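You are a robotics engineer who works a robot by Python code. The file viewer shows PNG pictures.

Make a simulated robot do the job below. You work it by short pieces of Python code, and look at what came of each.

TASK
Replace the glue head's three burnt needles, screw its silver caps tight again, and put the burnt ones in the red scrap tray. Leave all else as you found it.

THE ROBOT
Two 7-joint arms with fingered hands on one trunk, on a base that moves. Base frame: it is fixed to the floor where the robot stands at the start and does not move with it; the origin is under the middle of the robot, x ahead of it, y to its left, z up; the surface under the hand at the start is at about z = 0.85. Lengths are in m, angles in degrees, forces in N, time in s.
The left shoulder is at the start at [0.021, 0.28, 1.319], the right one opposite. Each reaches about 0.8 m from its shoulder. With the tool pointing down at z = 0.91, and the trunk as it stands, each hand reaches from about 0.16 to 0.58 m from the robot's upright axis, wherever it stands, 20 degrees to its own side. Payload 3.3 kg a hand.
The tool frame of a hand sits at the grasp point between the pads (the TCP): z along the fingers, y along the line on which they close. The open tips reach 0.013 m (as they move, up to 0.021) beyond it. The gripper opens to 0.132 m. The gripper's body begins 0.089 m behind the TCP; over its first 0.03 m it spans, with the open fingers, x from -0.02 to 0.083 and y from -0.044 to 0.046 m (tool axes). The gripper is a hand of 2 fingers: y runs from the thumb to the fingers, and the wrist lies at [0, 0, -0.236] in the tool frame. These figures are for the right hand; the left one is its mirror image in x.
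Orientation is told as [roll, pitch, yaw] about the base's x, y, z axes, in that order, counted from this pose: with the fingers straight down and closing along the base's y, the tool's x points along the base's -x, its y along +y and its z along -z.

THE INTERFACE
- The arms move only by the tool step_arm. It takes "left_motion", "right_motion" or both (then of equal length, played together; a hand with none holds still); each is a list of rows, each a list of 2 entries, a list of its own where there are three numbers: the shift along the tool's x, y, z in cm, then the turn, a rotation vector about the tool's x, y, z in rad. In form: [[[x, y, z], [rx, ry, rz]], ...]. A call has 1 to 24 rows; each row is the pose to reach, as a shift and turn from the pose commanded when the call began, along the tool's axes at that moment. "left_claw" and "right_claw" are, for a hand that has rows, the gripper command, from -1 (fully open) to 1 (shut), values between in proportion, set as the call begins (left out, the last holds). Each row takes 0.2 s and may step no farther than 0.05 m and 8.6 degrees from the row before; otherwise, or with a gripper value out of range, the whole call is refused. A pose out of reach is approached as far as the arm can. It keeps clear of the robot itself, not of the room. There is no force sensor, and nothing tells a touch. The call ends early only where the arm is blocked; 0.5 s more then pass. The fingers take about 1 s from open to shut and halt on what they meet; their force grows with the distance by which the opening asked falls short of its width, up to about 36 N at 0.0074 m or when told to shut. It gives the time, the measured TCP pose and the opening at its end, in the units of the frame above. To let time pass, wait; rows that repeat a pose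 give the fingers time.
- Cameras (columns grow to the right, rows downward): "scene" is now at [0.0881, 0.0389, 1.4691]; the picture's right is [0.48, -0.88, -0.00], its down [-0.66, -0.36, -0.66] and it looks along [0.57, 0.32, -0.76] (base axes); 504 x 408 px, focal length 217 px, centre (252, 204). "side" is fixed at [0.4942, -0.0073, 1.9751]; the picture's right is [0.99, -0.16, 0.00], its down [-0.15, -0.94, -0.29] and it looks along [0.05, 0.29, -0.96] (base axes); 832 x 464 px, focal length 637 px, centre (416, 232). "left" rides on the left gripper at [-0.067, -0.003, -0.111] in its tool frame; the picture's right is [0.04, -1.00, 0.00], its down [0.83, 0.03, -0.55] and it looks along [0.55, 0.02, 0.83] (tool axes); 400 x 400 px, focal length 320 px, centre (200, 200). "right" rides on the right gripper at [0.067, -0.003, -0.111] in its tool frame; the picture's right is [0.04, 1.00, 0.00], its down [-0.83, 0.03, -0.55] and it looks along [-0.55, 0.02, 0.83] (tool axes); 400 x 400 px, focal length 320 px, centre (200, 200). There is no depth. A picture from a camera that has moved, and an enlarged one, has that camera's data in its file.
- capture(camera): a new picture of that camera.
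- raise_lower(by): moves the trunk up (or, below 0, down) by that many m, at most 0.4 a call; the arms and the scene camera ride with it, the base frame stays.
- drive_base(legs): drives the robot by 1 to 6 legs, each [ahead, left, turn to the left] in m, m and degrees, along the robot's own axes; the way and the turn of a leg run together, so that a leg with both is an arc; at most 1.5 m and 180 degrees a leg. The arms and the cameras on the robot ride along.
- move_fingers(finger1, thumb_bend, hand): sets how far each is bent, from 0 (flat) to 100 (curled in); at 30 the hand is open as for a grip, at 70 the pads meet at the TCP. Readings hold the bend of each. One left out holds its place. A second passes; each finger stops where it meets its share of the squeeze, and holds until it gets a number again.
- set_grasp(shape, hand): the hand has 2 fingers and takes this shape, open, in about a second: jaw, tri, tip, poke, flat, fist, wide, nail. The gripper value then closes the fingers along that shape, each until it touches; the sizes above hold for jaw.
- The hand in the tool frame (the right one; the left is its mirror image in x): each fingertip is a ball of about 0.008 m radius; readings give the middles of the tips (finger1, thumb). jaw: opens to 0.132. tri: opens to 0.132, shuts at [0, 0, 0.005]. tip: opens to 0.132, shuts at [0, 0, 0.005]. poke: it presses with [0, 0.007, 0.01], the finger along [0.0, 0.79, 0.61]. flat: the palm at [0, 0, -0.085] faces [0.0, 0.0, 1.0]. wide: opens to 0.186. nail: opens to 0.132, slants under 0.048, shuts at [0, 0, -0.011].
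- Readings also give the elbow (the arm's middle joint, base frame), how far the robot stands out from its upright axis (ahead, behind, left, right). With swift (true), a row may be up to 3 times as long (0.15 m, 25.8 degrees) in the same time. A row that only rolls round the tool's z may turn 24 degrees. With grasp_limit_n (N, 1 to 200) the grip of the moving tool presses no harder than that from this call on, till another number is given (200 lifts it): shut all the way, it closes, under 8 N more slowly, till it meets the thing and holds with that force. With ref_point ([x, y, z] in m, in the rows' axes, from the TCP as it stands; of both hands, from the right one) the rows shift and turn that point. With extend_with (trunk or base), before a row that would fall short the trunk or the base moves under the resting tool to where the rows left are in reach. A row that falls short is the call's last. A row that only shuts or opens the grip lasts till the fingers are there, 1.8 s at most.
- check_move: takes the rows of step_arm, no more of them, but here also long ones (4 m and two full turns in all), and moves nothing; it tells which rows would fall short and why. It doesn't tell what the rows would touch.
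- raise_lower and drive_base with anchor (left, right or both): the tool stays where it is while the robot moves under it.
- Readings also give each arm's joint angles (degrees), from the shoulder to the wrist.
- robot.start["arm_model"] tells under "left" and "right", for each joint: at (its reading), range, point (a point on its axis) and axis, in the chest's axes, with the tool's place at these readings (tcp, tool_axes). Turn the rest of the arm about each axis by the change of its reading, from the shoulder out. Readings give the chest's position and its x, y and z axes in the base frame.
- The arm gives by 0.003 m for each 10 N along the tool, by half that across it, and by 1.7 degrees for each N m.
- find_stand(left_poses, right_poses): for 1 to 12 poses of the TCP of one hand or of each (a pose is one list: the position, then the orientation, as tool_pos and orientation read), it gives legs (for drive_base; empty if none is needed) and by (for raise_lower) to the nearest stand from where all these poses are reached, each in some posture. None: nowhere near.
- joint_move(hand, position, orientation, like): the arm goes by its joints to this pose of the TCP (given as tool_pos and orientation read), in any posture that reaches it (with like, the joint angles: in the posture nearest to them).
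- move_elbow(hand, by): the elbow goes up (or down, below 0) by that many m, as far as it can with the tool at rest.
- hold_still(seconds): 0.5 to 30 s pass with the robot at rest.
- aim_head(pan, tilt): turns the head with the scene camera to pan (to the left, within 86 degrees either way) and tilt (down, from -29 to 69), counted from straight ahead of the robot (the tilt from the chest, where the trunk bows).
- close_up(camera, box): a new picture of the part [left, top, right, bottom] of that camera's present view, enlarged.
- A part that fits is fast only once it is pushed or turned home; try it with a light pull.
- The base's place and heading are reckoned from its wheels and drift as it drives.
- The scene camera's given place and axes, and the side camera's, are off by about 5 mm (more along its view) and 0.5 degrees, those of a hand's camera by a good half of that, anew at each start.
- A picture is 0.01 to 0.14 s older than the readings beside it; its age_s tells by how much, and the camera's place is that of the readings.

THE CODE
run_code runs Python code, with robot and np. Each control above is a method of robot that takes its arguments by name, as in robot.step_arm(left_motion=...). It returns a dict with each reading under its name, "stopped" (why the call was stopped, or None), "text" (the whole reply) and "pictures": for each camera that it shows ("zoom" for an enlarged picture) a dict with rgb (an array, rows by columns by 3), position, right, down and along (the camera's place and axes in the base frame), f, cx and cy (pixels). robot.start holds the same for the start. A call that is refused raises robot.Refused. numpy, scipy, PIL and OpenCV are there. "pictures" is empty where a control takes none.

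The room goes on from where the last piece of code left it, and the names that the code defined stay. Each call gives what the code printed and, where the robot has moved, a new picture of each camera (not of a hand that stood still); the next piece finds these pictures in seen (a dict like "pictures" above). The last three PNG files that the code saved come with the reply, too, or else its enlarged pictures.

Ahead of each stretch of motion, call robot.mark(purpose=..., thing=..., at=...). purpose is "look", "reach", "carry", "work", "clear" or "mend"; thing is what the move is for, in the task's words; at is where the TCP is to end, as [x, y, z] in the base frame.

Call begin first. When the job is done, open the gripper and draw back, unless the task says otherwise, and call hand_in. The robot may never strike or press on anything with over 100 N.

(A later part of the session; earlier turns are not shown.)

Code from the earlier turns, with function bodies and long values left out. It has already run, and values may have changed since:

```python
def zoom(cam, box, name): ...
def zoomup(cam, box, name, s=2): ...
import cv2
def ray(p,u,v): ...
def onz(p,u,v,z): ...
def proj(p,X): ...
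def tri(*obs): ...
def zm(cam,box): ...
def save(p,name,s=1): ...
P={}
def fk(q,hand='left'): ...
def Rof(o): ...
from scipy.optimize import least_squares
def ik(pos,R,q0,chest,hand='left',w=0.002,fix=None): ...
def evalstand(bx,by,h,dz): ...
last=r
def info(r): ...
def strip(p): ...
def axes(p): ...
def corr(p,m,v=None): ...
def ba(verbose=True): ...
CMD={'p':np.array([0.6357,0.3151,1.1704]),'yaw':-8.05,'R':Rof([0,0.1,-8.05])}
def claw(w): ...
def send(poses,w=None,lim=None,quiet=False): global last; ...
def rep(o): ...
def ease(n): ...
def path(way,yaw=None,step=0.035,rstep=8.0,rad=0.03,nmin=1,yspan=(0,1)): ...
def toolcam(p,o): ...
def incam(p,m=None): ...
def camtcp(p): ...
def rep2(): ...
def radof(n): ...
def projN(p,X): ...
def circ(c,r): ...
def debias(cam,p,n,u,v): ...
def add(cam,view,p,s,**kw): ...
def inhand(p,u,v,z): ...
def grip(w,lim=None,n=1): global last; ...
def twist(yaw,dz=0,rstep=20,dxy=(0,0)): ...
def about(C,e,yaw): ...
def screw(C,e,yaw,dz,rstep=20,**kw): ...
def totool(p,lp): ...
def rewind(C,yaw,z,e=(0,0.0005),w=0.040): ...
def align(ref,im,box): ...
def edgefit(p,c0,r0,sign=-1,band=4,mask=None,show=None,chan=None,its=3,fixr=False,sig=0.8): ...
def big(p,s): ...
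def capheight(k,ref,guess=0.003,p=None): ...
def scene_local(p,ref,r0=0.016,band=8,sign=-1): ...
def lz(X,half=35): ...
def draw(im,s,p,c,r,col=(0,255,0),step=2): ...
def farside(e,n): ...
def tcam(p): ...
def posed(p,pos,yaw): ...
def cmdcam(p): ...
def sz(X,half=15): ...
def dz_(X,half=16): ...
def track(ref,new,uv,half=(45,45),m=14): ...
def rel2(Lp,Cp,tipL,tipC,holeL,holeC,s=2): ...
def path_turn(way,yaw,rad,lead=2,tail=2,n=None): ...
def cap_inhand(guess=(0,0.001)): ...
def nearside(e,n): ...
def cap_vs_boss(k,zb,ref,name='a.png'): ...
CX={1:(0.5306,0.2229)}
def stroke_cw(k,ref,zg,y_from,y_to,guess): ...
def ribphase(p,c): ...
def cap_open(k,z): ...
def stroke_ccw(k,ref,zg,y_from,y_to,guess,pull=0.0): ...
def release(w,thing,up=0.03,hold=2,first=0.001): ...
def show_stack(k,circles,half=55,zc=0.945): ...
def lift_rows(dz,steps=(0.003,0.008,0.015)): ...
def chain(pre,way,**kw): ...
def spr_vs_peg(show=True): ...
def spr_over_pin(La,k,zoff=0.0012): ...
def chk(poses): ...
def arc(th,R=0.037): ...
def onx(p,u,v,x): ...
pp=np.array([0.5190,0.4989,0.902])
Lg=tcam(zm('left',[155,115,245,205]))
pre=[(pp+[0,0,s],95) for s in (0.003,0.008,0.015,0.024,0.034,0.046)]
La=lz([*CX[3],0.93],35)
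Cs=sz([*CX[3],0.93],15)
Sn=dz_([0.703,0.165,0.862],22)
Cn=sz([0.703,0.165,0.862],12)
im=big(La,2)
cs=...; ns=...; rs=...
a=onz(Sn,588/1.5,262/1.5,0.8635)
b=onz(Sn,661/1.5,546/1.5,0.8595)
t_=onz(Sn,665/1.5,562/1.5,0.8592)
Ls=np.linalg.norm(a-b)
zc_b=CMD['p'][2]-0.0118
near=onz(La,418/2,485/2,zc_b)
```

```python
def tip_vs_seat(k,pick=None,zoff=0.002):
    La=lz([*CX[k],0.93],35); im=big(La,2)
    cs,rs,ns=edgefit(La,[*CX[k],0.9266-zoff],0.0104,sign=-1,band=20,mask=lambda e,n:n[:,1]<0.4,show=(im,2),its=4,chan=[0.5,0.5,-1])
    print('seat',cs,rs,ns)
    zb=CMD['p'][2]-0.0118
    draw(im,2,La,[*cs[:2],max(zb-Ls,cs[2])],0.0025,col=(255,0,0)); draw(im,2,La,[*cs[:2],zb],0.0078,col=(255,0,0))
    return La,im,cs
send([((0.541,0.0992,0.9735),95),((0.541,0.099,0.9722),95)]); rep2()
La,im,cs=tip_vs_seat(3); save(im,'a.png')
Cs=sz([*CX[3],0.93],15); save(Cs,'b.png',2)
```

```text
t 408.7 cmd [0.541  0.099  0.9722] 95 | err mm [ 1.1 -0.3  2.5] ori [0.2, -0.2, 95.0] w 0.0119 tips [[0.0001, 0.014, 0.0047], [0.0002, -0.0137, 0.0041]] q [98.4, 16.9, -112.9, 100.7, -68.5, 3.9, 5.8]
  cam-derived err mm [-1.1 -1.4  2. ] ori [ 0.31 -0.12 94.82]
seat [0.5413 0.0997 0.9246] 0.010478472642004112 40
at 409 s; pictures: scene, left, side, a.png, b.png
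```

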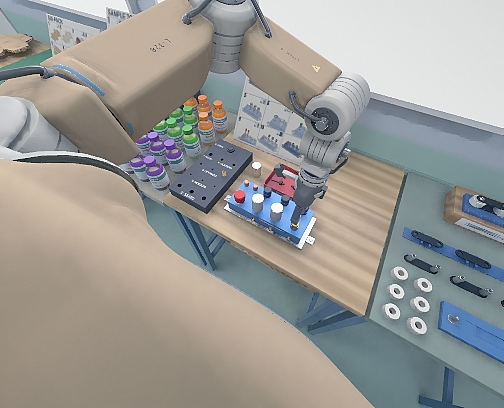

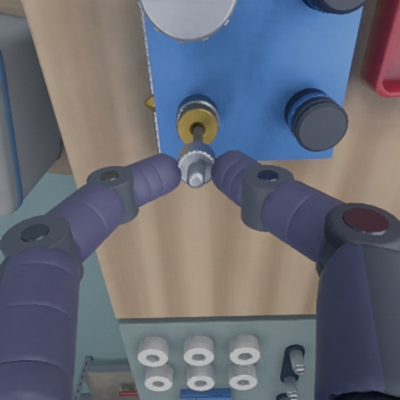

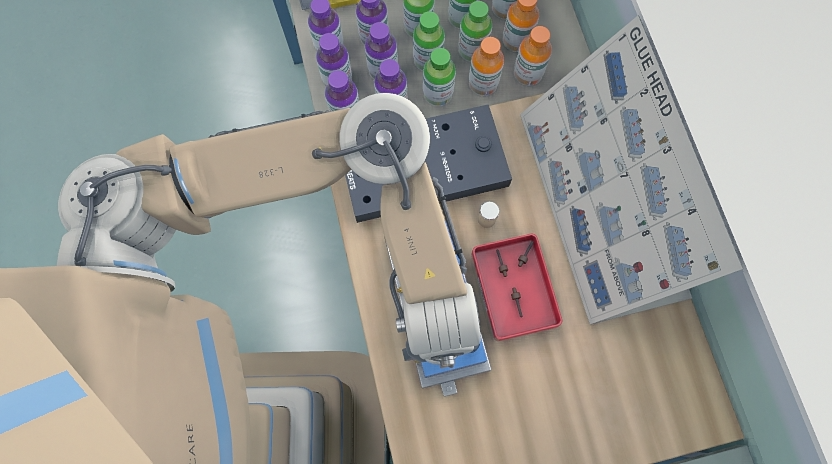

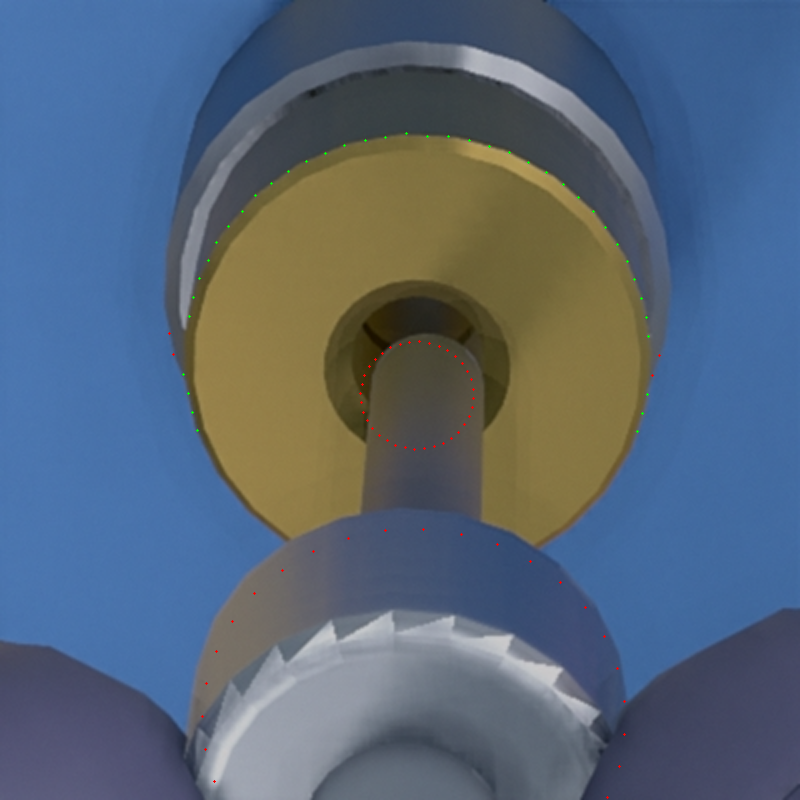

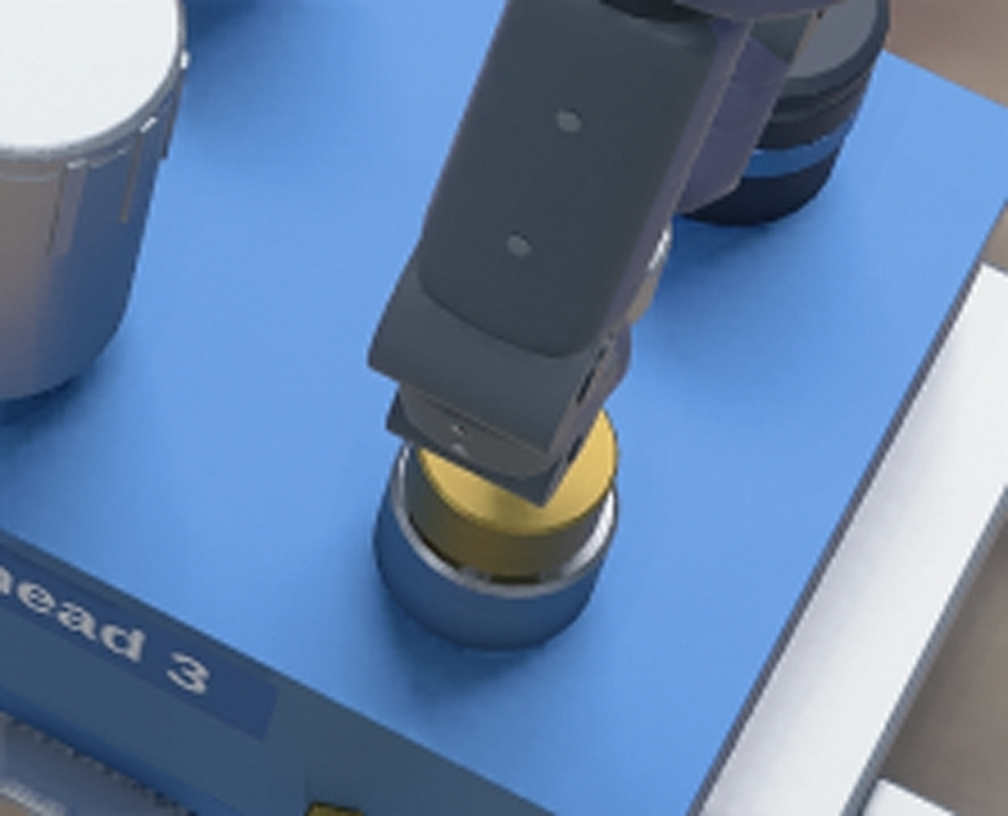

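```python
send([((0.5409,0.0989,0.9705),95),((0.5409,0.0988,0.9675),95),((0.5409,0.0987,0.9635),95)]); rep2()
La,im,cs=tip_vs_seat(3); save(im,'a.png')
```

```text
t 409.6 cmd [0.5409 0.0987 0.9635] 95 | err mm [ 1.  -1.2  1.6] ori [0.2, -0.2, 95.0] w 0.0119 tips [[0.0001, 0.014, 0.0047], [0.0002, -0.0137, 0.0041]] q [97.2, 16.6, -113.4, 99.9, -67.9, 2.9, 5.3]
  cam-derived err mm [-0.7 -1.1  1.2] ori [ 0.21 -0.15 94.92]
seat [0.5414 0.0997 0.9246] 0.010482408499608317 43
at 410 s; pictures: scene, left, side, a.png
```

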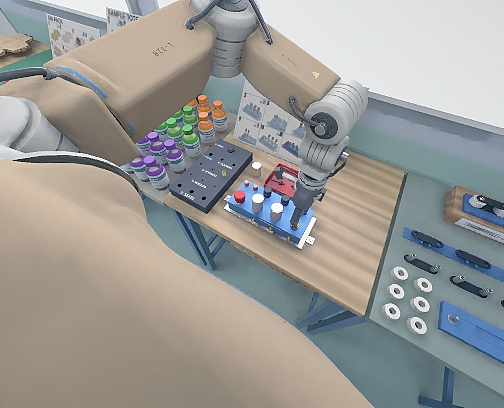

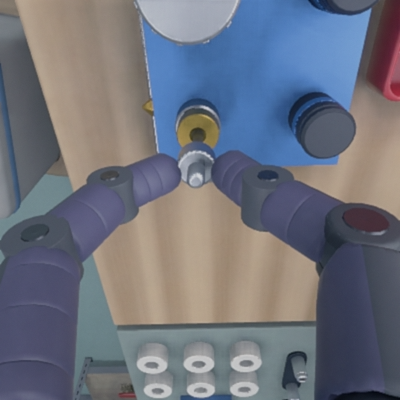

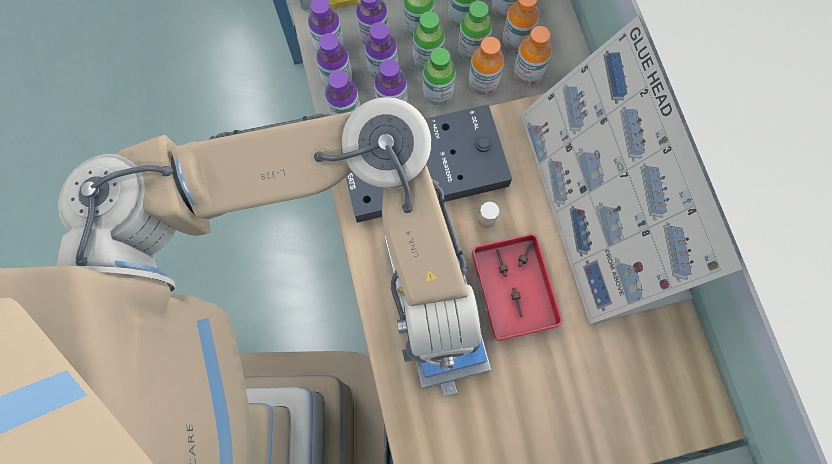

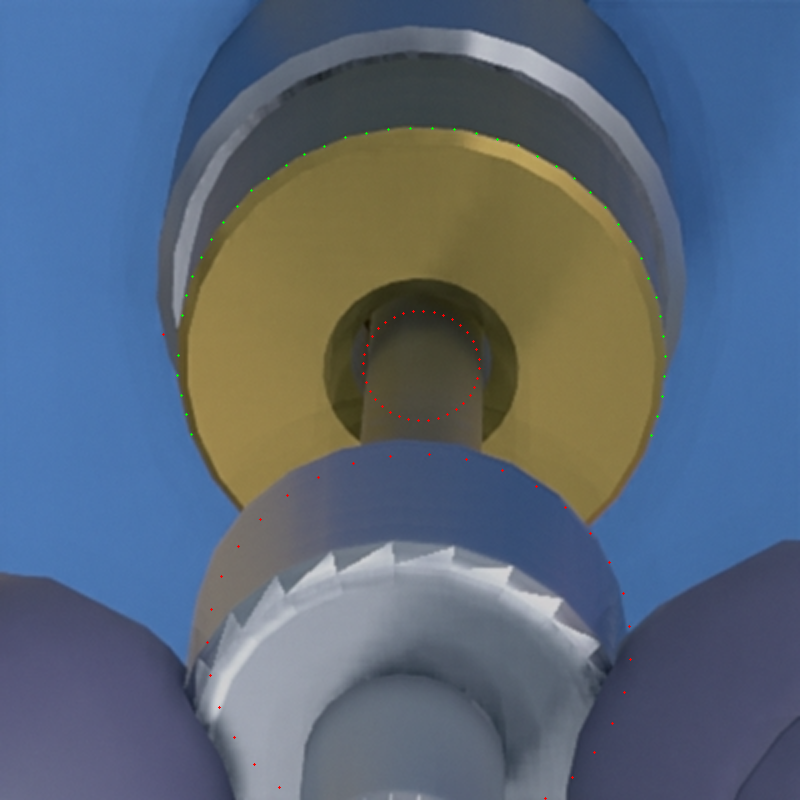

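```python
send(path([(0.5412,0.0984,0.9366)],step=0.008)); rep2()
La=lz([*CX[3],0.93],45); Cs=sz([*CX[3],0.93],15)
save(La,'a.png',2); save(Cs,'b.png',2)
```

```text
t 411.1 cmd [0.5412 0.0984 0.9366] 95.0 | err mm [0.4 0.2 4. ] ori [0.1, -0.2, 95.0] w 0.0123 tips [[0.0001, 0.014, 0.0047], [0.0002, -0.0137, 0.0041]] q [94.8, 15.5, -116.4, 97.6, -64.5, 1.0, 4.1]
  cam-derived err mm [-0.  -1.8  1.3] ori [ 0.2  -0.17 94.85]
at 411 s; pictures: scene, left, side, a.png, b.png
```

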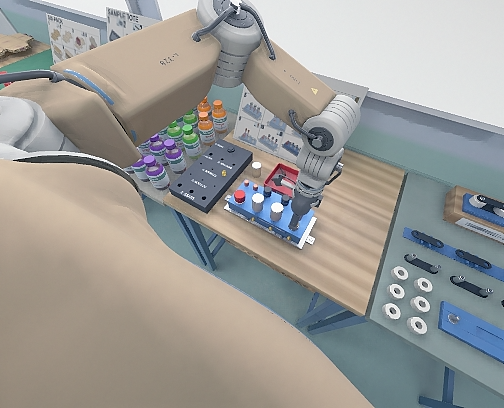

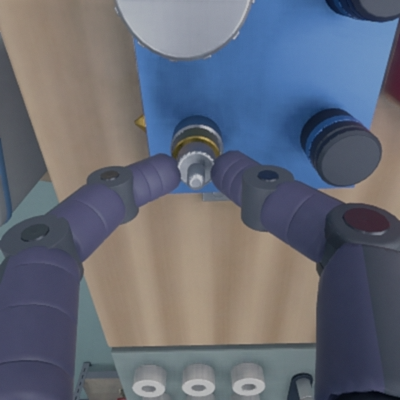

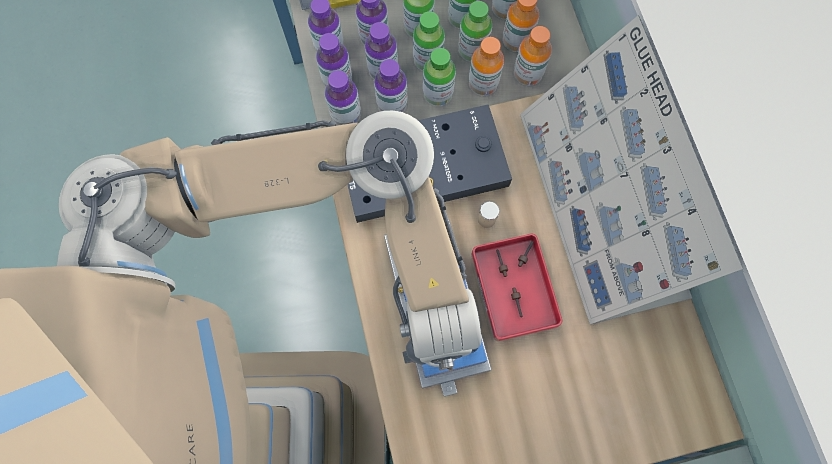

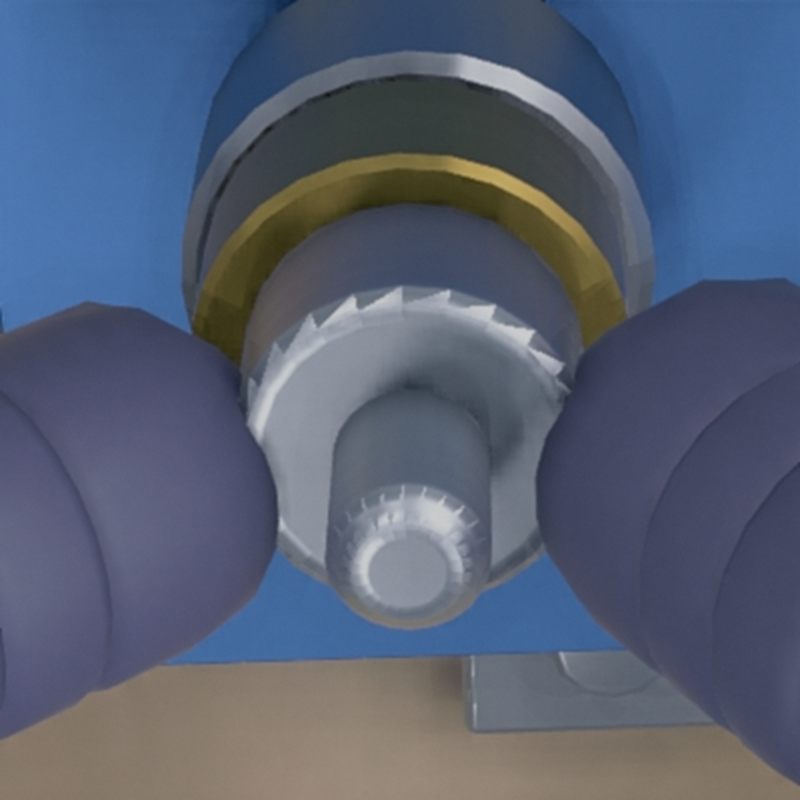

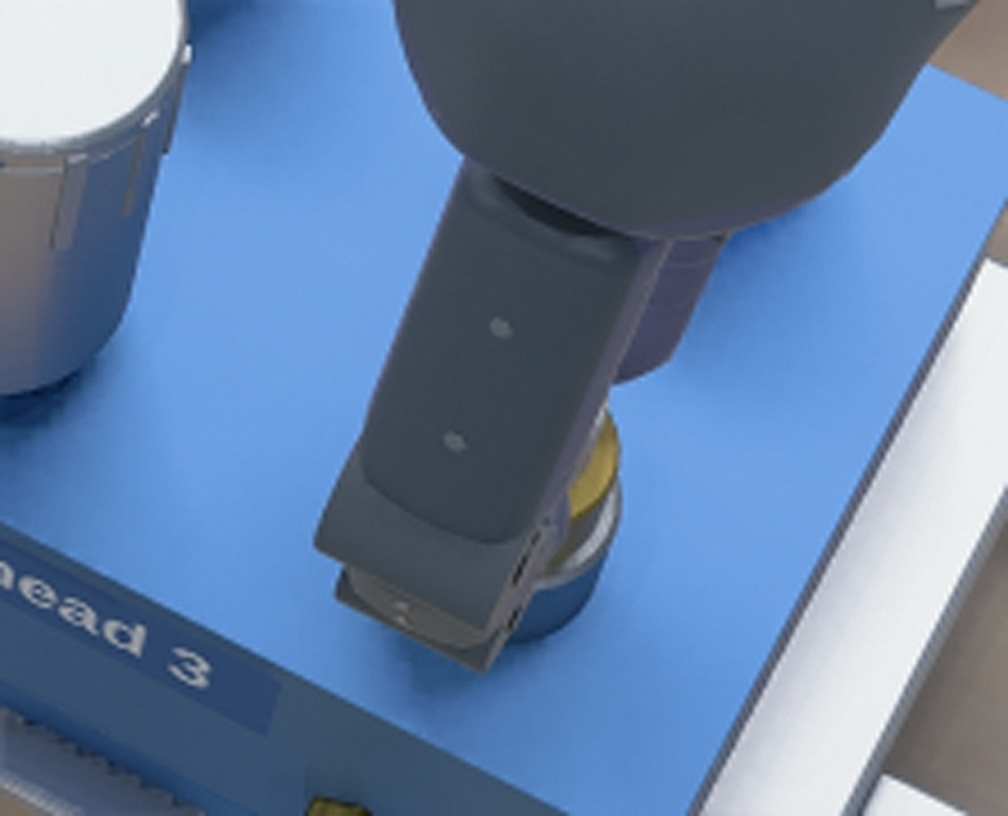

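```python
robot.mark(purpose="clear", thing="new needle in the third seat", at=[0.5412,0.0984,0.955])
p0=CMD['p'].copy()
send([(p0+[0,0,0.0005],95),(p0+[0,0,0.001],95),(p0+[0,0,0.006],95),(p0+[0,0,0.018],95)],w=0.027)
La2=lz([*CX[3],0.935],45); save(La2,'a.png',2)
robot.mark(purpose="reach", thing="third spring on its peg", at=[0.5828,0.4008,0.9056])
send(path([(0.5412,0.0984,0.998),(0.5828,0.4008,0.998),(0.5828,0.4008,0.9075)],rad=[0.025,0.05])); rep2()
La=lz([0.583,0.40,0.90],45); im=big(La,2)
draw(im,2,La,[*CMD['p'][:2],0.9055],0.0064)
save(im,'b.png')
print(spr_vs_peg(False))
Cs=sz([*CX[3],0.93],15); save(Cs,'c.png',2)
```

```text
t 412.9 cmd [0.5412 0.0984 0.9546] 95 | err mm [0.2 0.4 0.7] ori [0.1, -0.2, 95.0] w 0.0285 tips [[0.0, 0.022, 0.0048], [-0.0001, -0.0225, 0.0052]] q [96.8, 16.3, -115.0, 99.6, -66.1, 2.3, 5.3]
t 416.7 cmd [0.5828 0.4008 0.9075] 95.0 | err mm [-1.5  1.9  1.2] ori [0.2, -0.1, 95.0] w 0.0285 tips [[0.0, 0.022, 0.0048], [-0.0001, -0.0225, 0.0052]] q [94.8, 57.4, -125.9, 86.3, -58.1, 4.3, -47.8]
  cam-derived err mm [-2.3  0.5  0.3] ori [ 0.25 -0.07 94.87]
spring - peg [-0.55  0.24 10.07] 0.01 0.9 0.9 72 [-0.   0.1  0. ]
[-0.0006  0.0002  0.0101]
at 417 s; pictures: scene, left, side, a.png, b.png, c.png
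```

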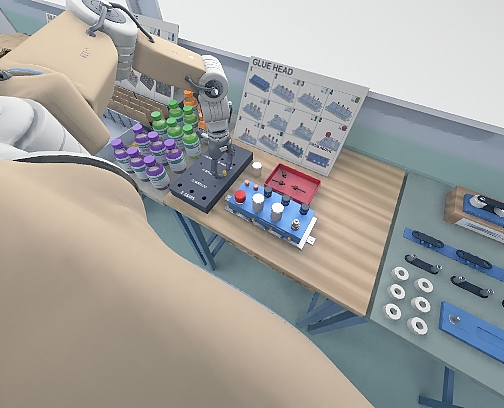

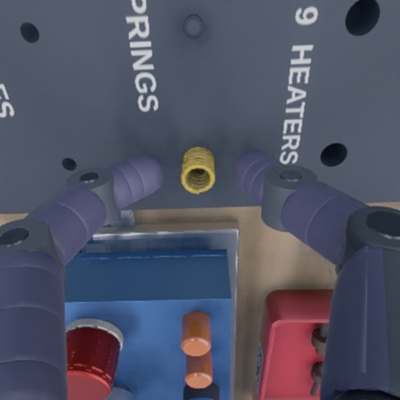

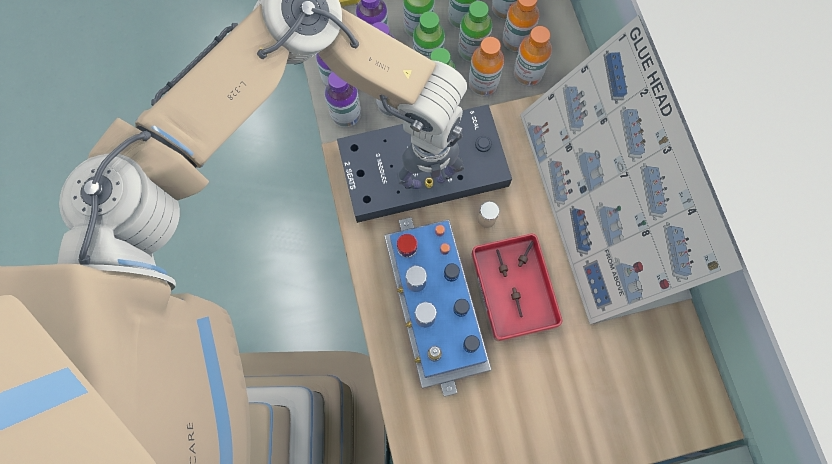

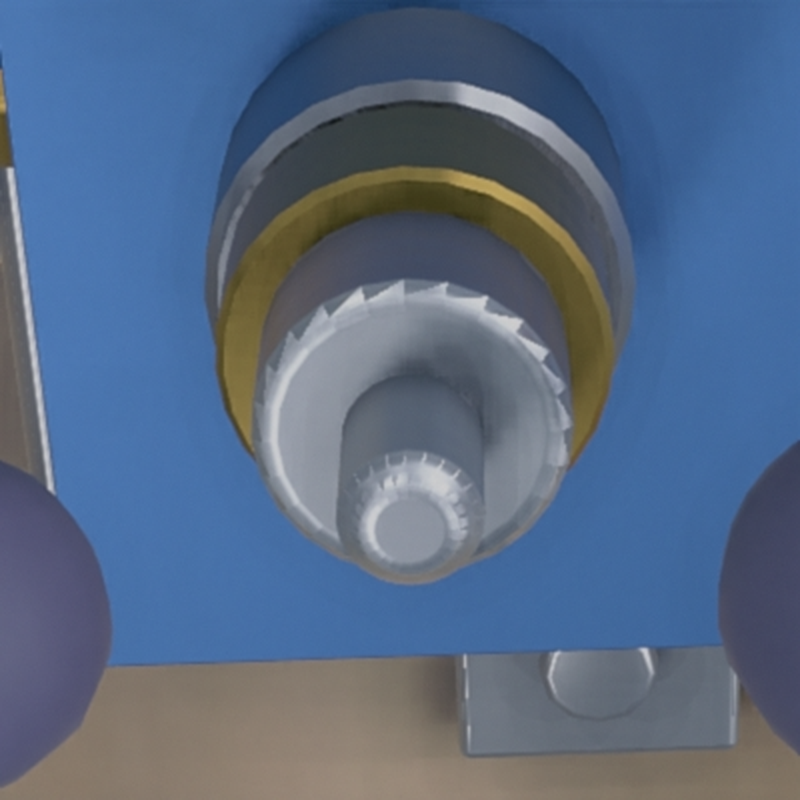

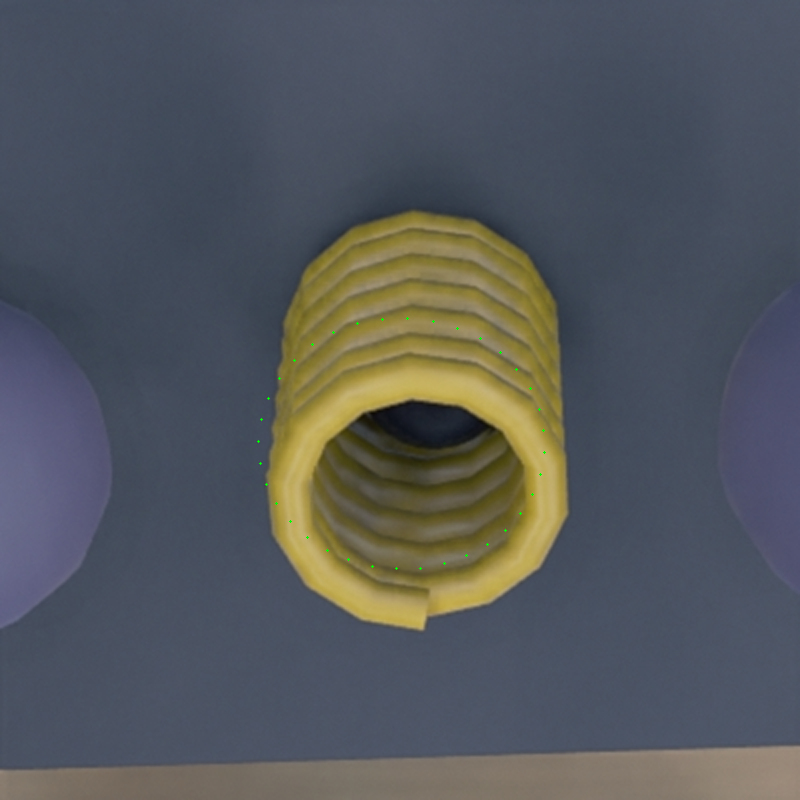

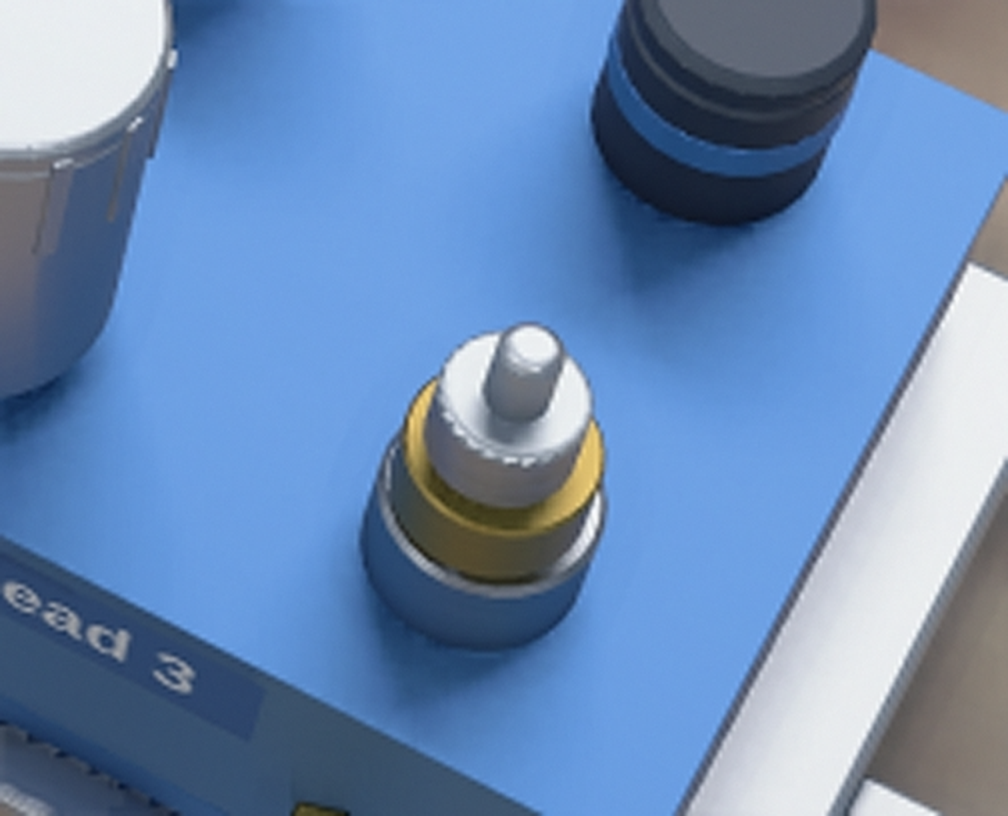

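```python
pp=np.array([0.5828,0.3994,0.9058])
send([(pp,95)]*4,w=0,lim=6)
Lg=tcam(zm('left',[155,125,245,215])); save(Lg,'c.png',2)
assert last['left_width']>0.008, last['left_width']
robot.mark(purpose="carry", thing="third spring onto the new needle", at=[0.5412,0.1003,0.950])
send(chain(lift_rows(0.02),[(0.5828,0.3994,1.0),(0.5412,0.1005,1.0),(0.5412,0.1005,0.9655)],rad=[0.05,0.025])); rep2()
La=lz([*CX[3],0.95],45); Cs=sz([*CX[3],0.95],15); Cs['posed']=True
save(La,'a.png',2); save(Cs,'b.png',2)
```

```text
t 418.6 cmd [0.5828 0.3994 0.9058] 95 | err mm [-1.1 -0.6  1.8] ori [0.1, -0.2, 95.0] w 0.01 tips [[0.0004, 0.0144, 0.0053], [-0.0001, -0.0125, 0.0051]] q [94.6, 57.2, -125.7, 86.7, -58.0, 4.0, -47.3]
t 423.1 cmd [0.5412 0.1005 0.9655] 95.0 | err mm [-0.9 -0.1  1.8] ori [0.1, -0.2, 95.0] w 0.0001 tips [[-0.0001, 0.0085, 0.005], [0.0008, -0.0046, 0.0054]] q [98.8, 16.8, -114.8, 101.0, -66.6, 3.8, 6.1]
  cam-derived err mm [-1.1 -1.9  0.3] ori [ 0.21 -0.08 94.84]
at 423 s; pictures: scene, left, side, c.png, a.png, b.png
```

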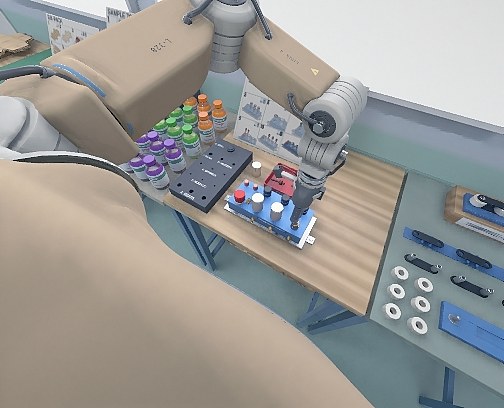

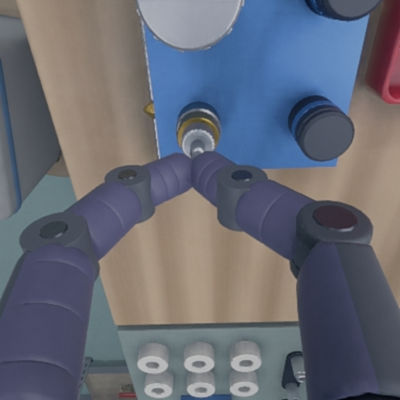

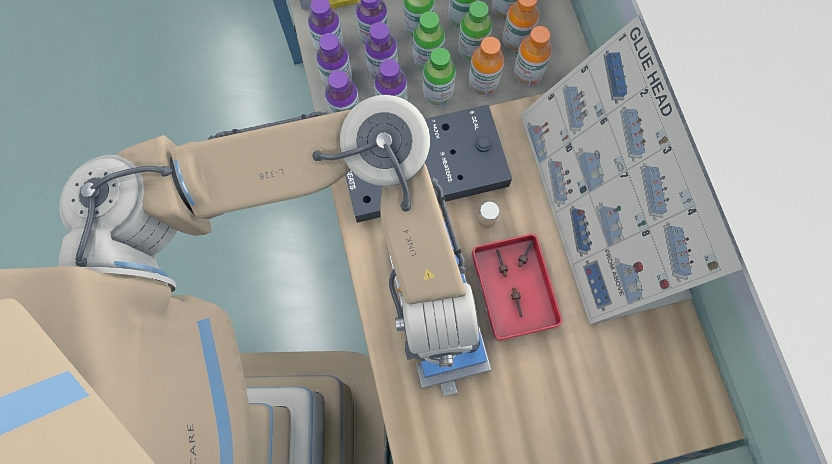

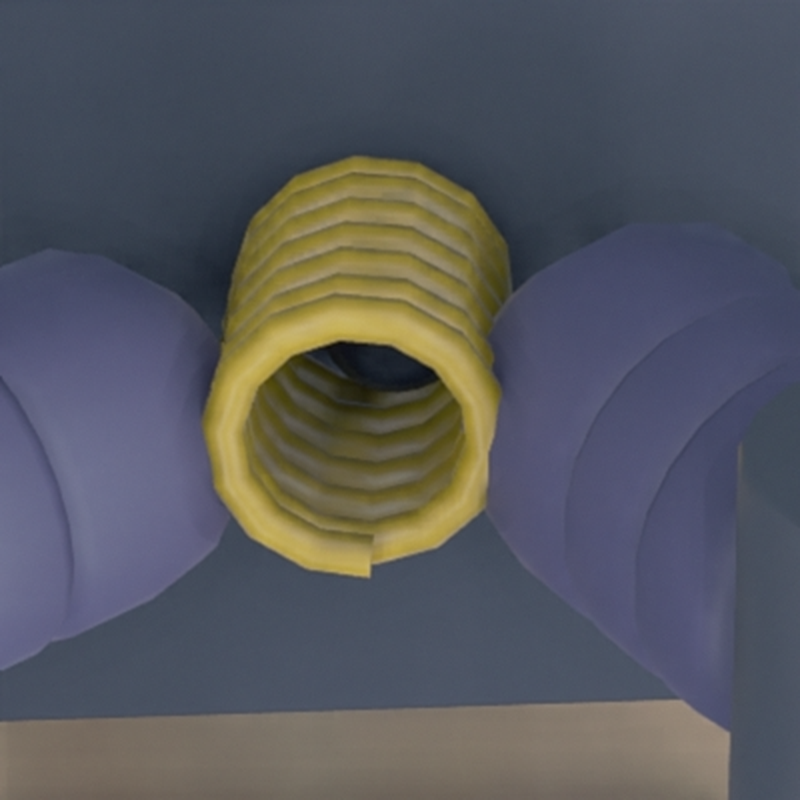

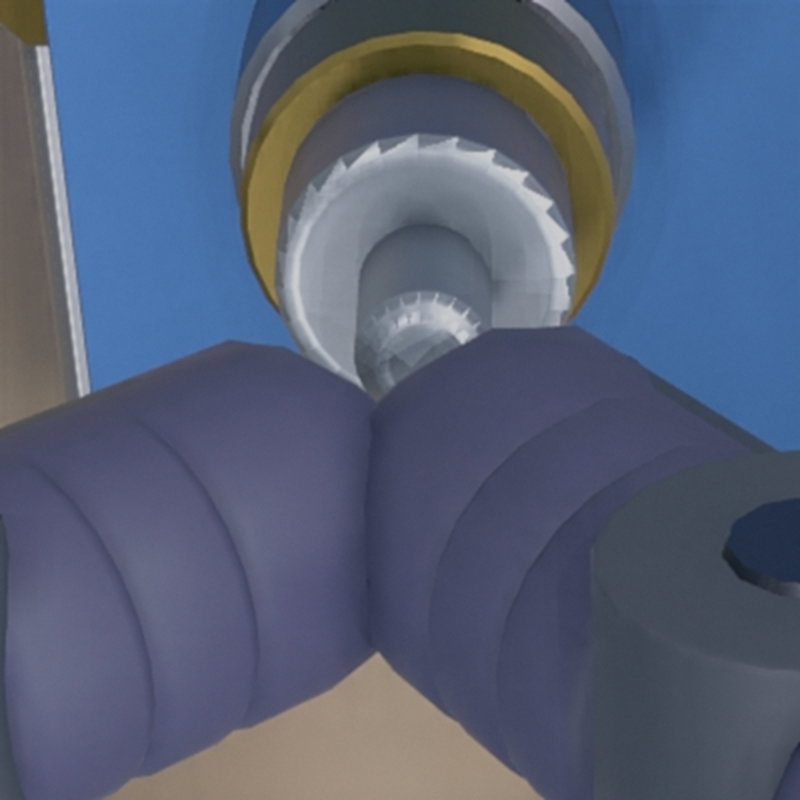

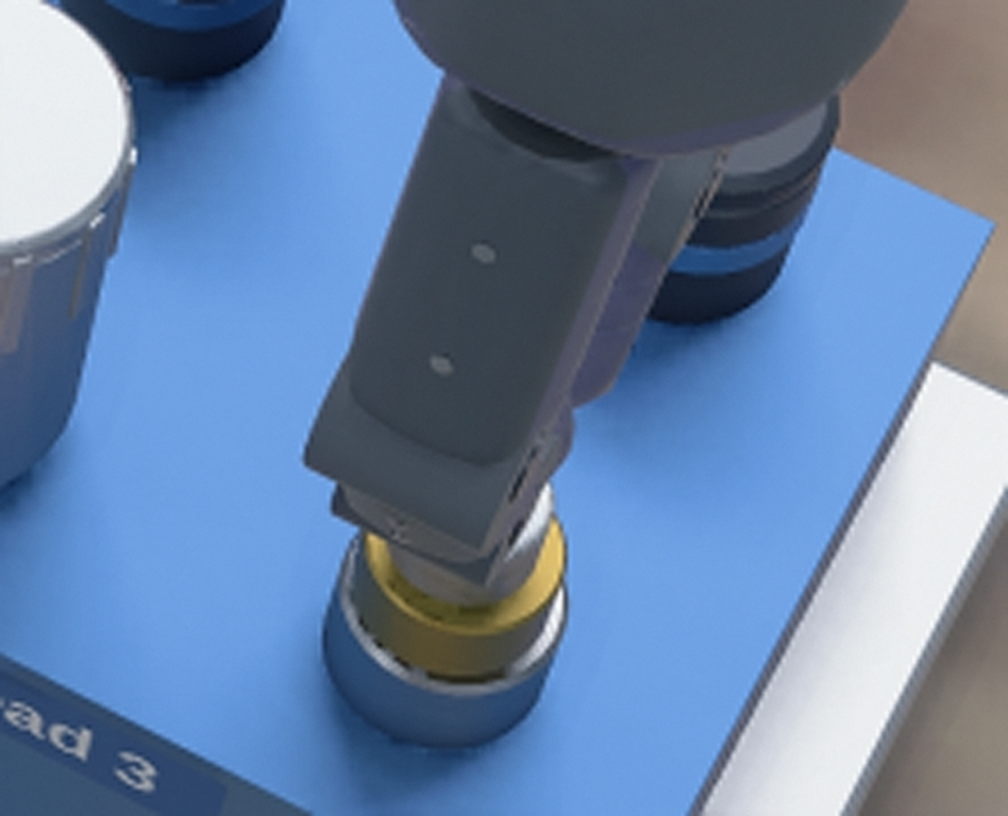

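```python
A=zm('scene',[160,110,300,250]); save(A,'a.png',2.2)
B=zm('side',[300,0,560,145]); save(B,'b.png',1.5)
C_=zm('side',[380,100,640,260]); save(C_,'c.png',1.5)
```

```text
at 423 s; pictures: a.png, b.png, c.png
```

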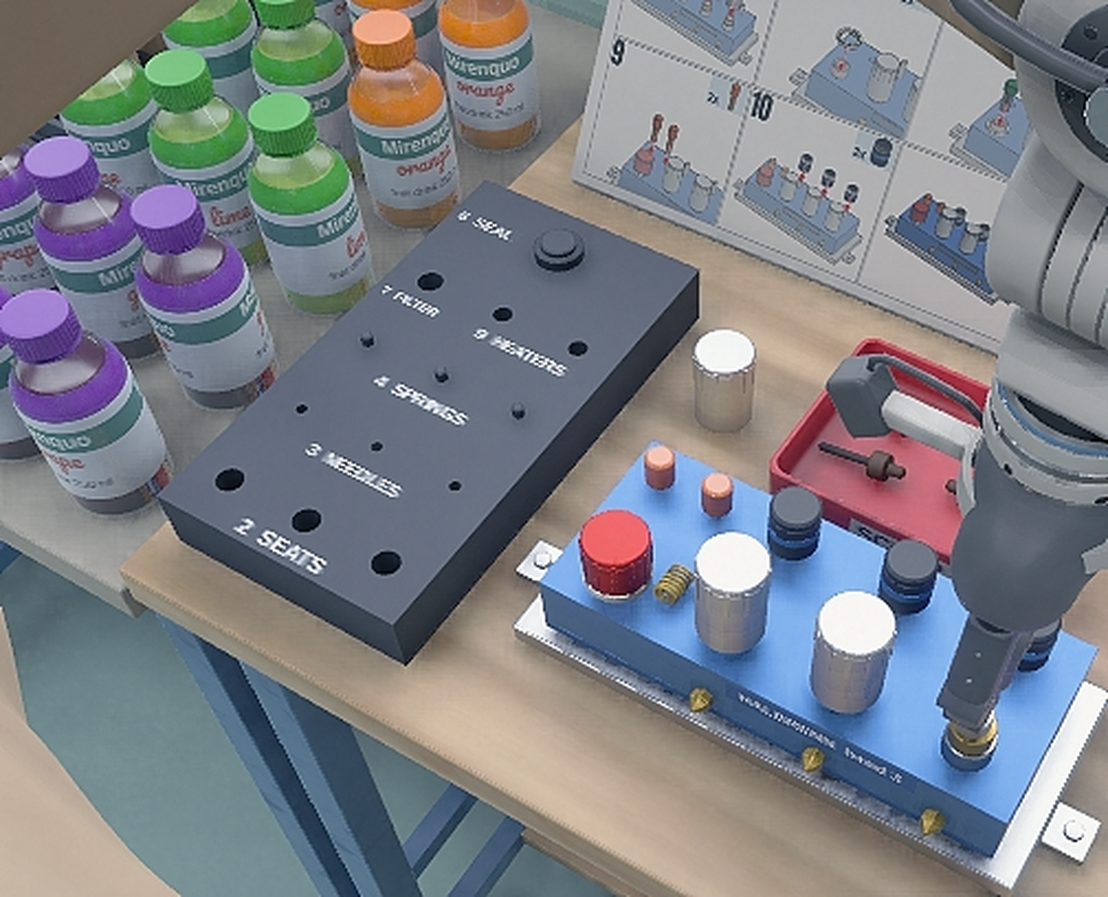

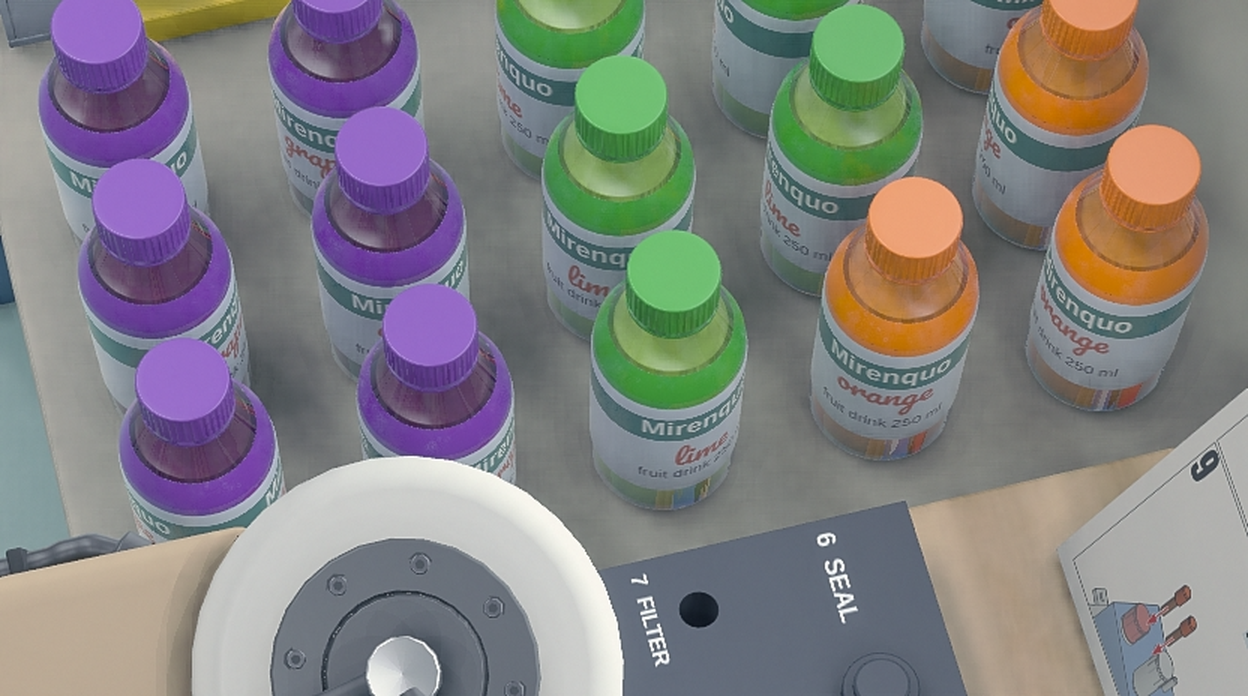

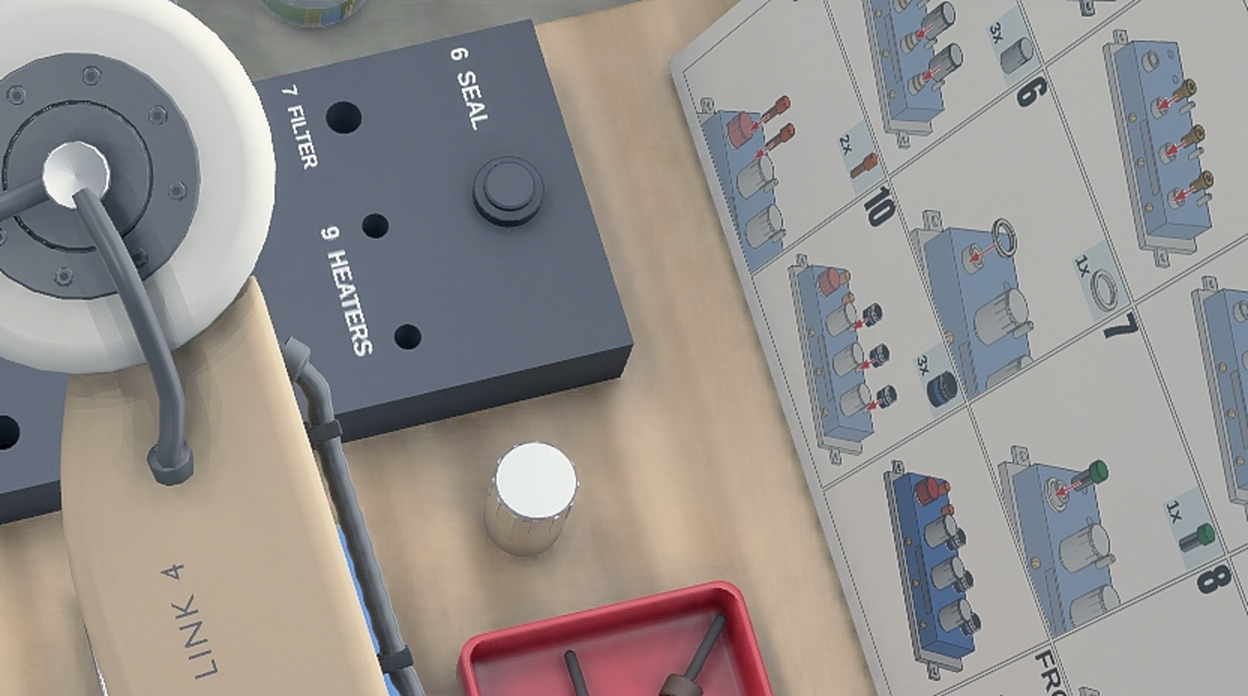

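```python
Cs=sz([0.53,0.255,0.91],13); save(Cs,'a.png',2); Csp=Cs
for k in ('red','cap1','or1','or2','blk1','cornerFL','cornerBL','cornerBR','plateFL','peg3'): print(k,P[k])
Cw=sz([0.54,0.255,0.91],26); save(Cw,'b.png',2)
```

```text
red [0.5242 0.2859 0.9332]
cap1 [0.5298 0.2224 0.9594]
or1 [0.5846 0.3055 0.9201]
or2 [0.5876 0.2717 0.92  ]
blk1 [0.5912 0.228  0.9317]
cornerFL [0.4978 0.3145 0.903 ]
cornerBL [0.6023 0.3237 0.903 ]
cornerBR [0.6236 0.075  0.903 ]
plateFL [0.4897 0.3283 0.8812]
peg3 [0.5822 0.4003 0.8971]
at 423 s; pictures: a.png, b.png
```

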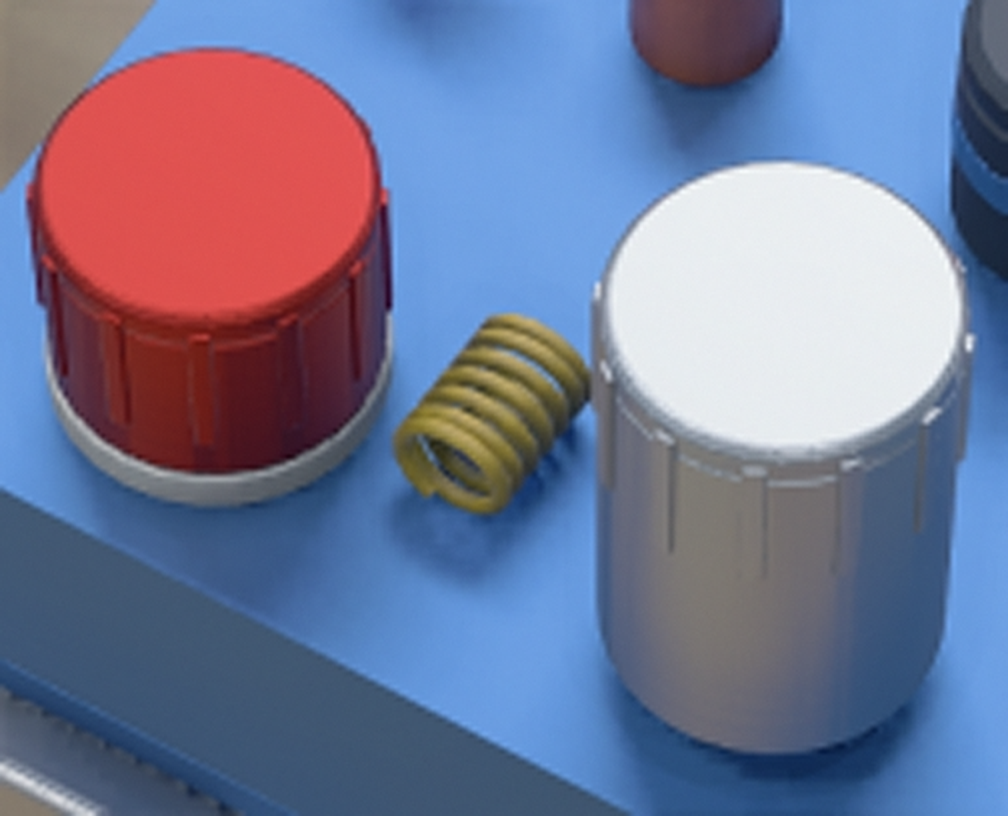

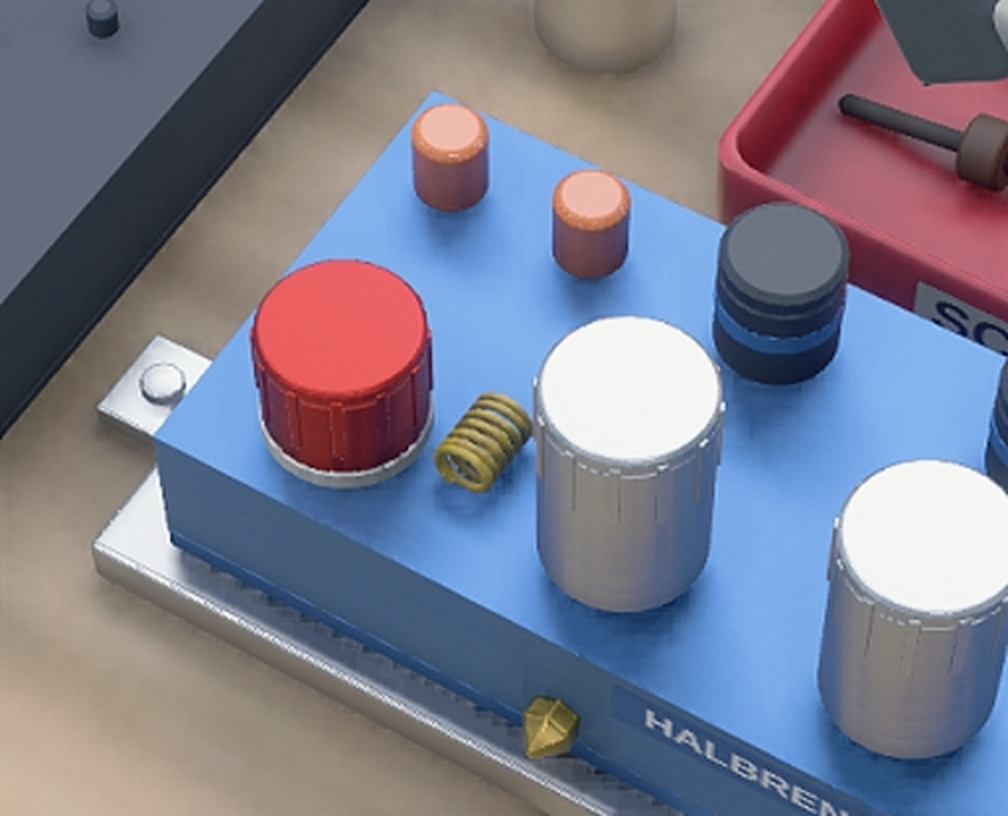

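```python
Cl=scene_local(Csp,'cap1') if False else dict(Csp)
c,r_,n=edgefit(Cl,P['cap1'],0.016,band=14,its=5); print('cap1',c,r_,n,'shift',(c-P['cap1'])*1000)
Cl['position']=Cl['position']-(c-P['cap1'])
c,r_,n=edgefit(Cl,P['red'],0.016,band=14,its=5,chan=[1,-0.5,-0.5]); print('red',c,r_,n)
def cyl_pts(c,ax,L=0.015,r=0.0064,n=36):
    ax=np.array(ax,float); ax/=np.linalg.norm(ax); u=np.cross(ax,[0.3,0.2,1.]); u/=np.linalg.norm(u); v=np.cross(ax,u)
    t=np.linspace(0,2*np.pi,n,endpoint=False)[:,None]
    return np.vstack([np.array(c)+s*L/2*ax+r*(np.cos(t)*u+np.sin(t)*v) for s in (-1,1)])
def drawpts(im,s,p,X,col=(0,255,0)):
    for u,v in projN(p,X): cv2.circle(im,(int(u*s),int(v*s)),1,col,-1)
from scipy.spatial import ConvexHull
def fit_lying(p,c0,a0,zc,s=2):
    rgb=p['rgb'].astype(float); m=((rgb[...,0]+rgb[...,1])/2-rgb[...,2]>5)&(rgb[...,1]>0.6*rgb[...,0])
    uv=proj(p,[c0[0],c0[1],zc]); yy,xx=np.mgrid[:m.shape[0],:m.shape[1]]; sc=p['f']/np.linalg.norm(np.array([c0[0],c0[1],zc])-p['position'])
    m&=np.hypot(xx-uv[0],yy-uv[1])<0.0135*sc
    m=cv2.morphologyEx(m.astype(np.uint8),cv2.MORPH_OPEN,np.ones((3,3),np.uint8))>0
    Q=np.stack([xx[m]+.5,yy[m]+.5],1); ang=np.linspace(0,2*np.pi,36,endpoint=False); D=np.stack([np.cos(ang),np.sin(ang)])
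    sup=(Q@D).max(0)+0.5
    def res(x): return (projN(p,cyl_pts([x[0],x[1],zc],[np.cos(x[2]),np.sin(x[2]),0],x[3],x[4]))@D).max(0)-sup
    so=least_squares(res,[c0[0],c0[1],np.radians(a0),0.015,0.0064],x_scale=[1e-3,1e-3,0.1,1e-3,1e-3],loss='soft_l1')
    x=so.x; im=big(p,s); drawpts(im,s,p,cyl_pts([x[0],x[1],zc],[np.cos(x[2]),np.sin(x[2]),0],x[3],x[4]))
    print('spring centre',np.round(x[:2],4),'axis deg',round(np.degrees(x[2]),1),'L,r mm',np.round(x[3:]*1000,2),'rms',round(np.sqrt(np.mean(so.fun**2)),2))
    return x,im
g=onz(Cl,493/2,414/2,0.910); print(g)
xs,im=fit_lying(Cl,g,0,0.910); save(im,'a.png')
```

```text
cap1 [0.5295 0.2226 0.9594] 0.015991413474250513 66 shift [-0.3085  0.1879  0.    ]
red [0.5245 0.2861 0.9332] 0.01617138348680581 42
[0.5314 0.2572 0.91  ]
spring centre [0.5313 0.2573] axis deg 3.1 L,r mm [16.61  6.08] rms 1.04
at 423 s; pictures: a.png
```

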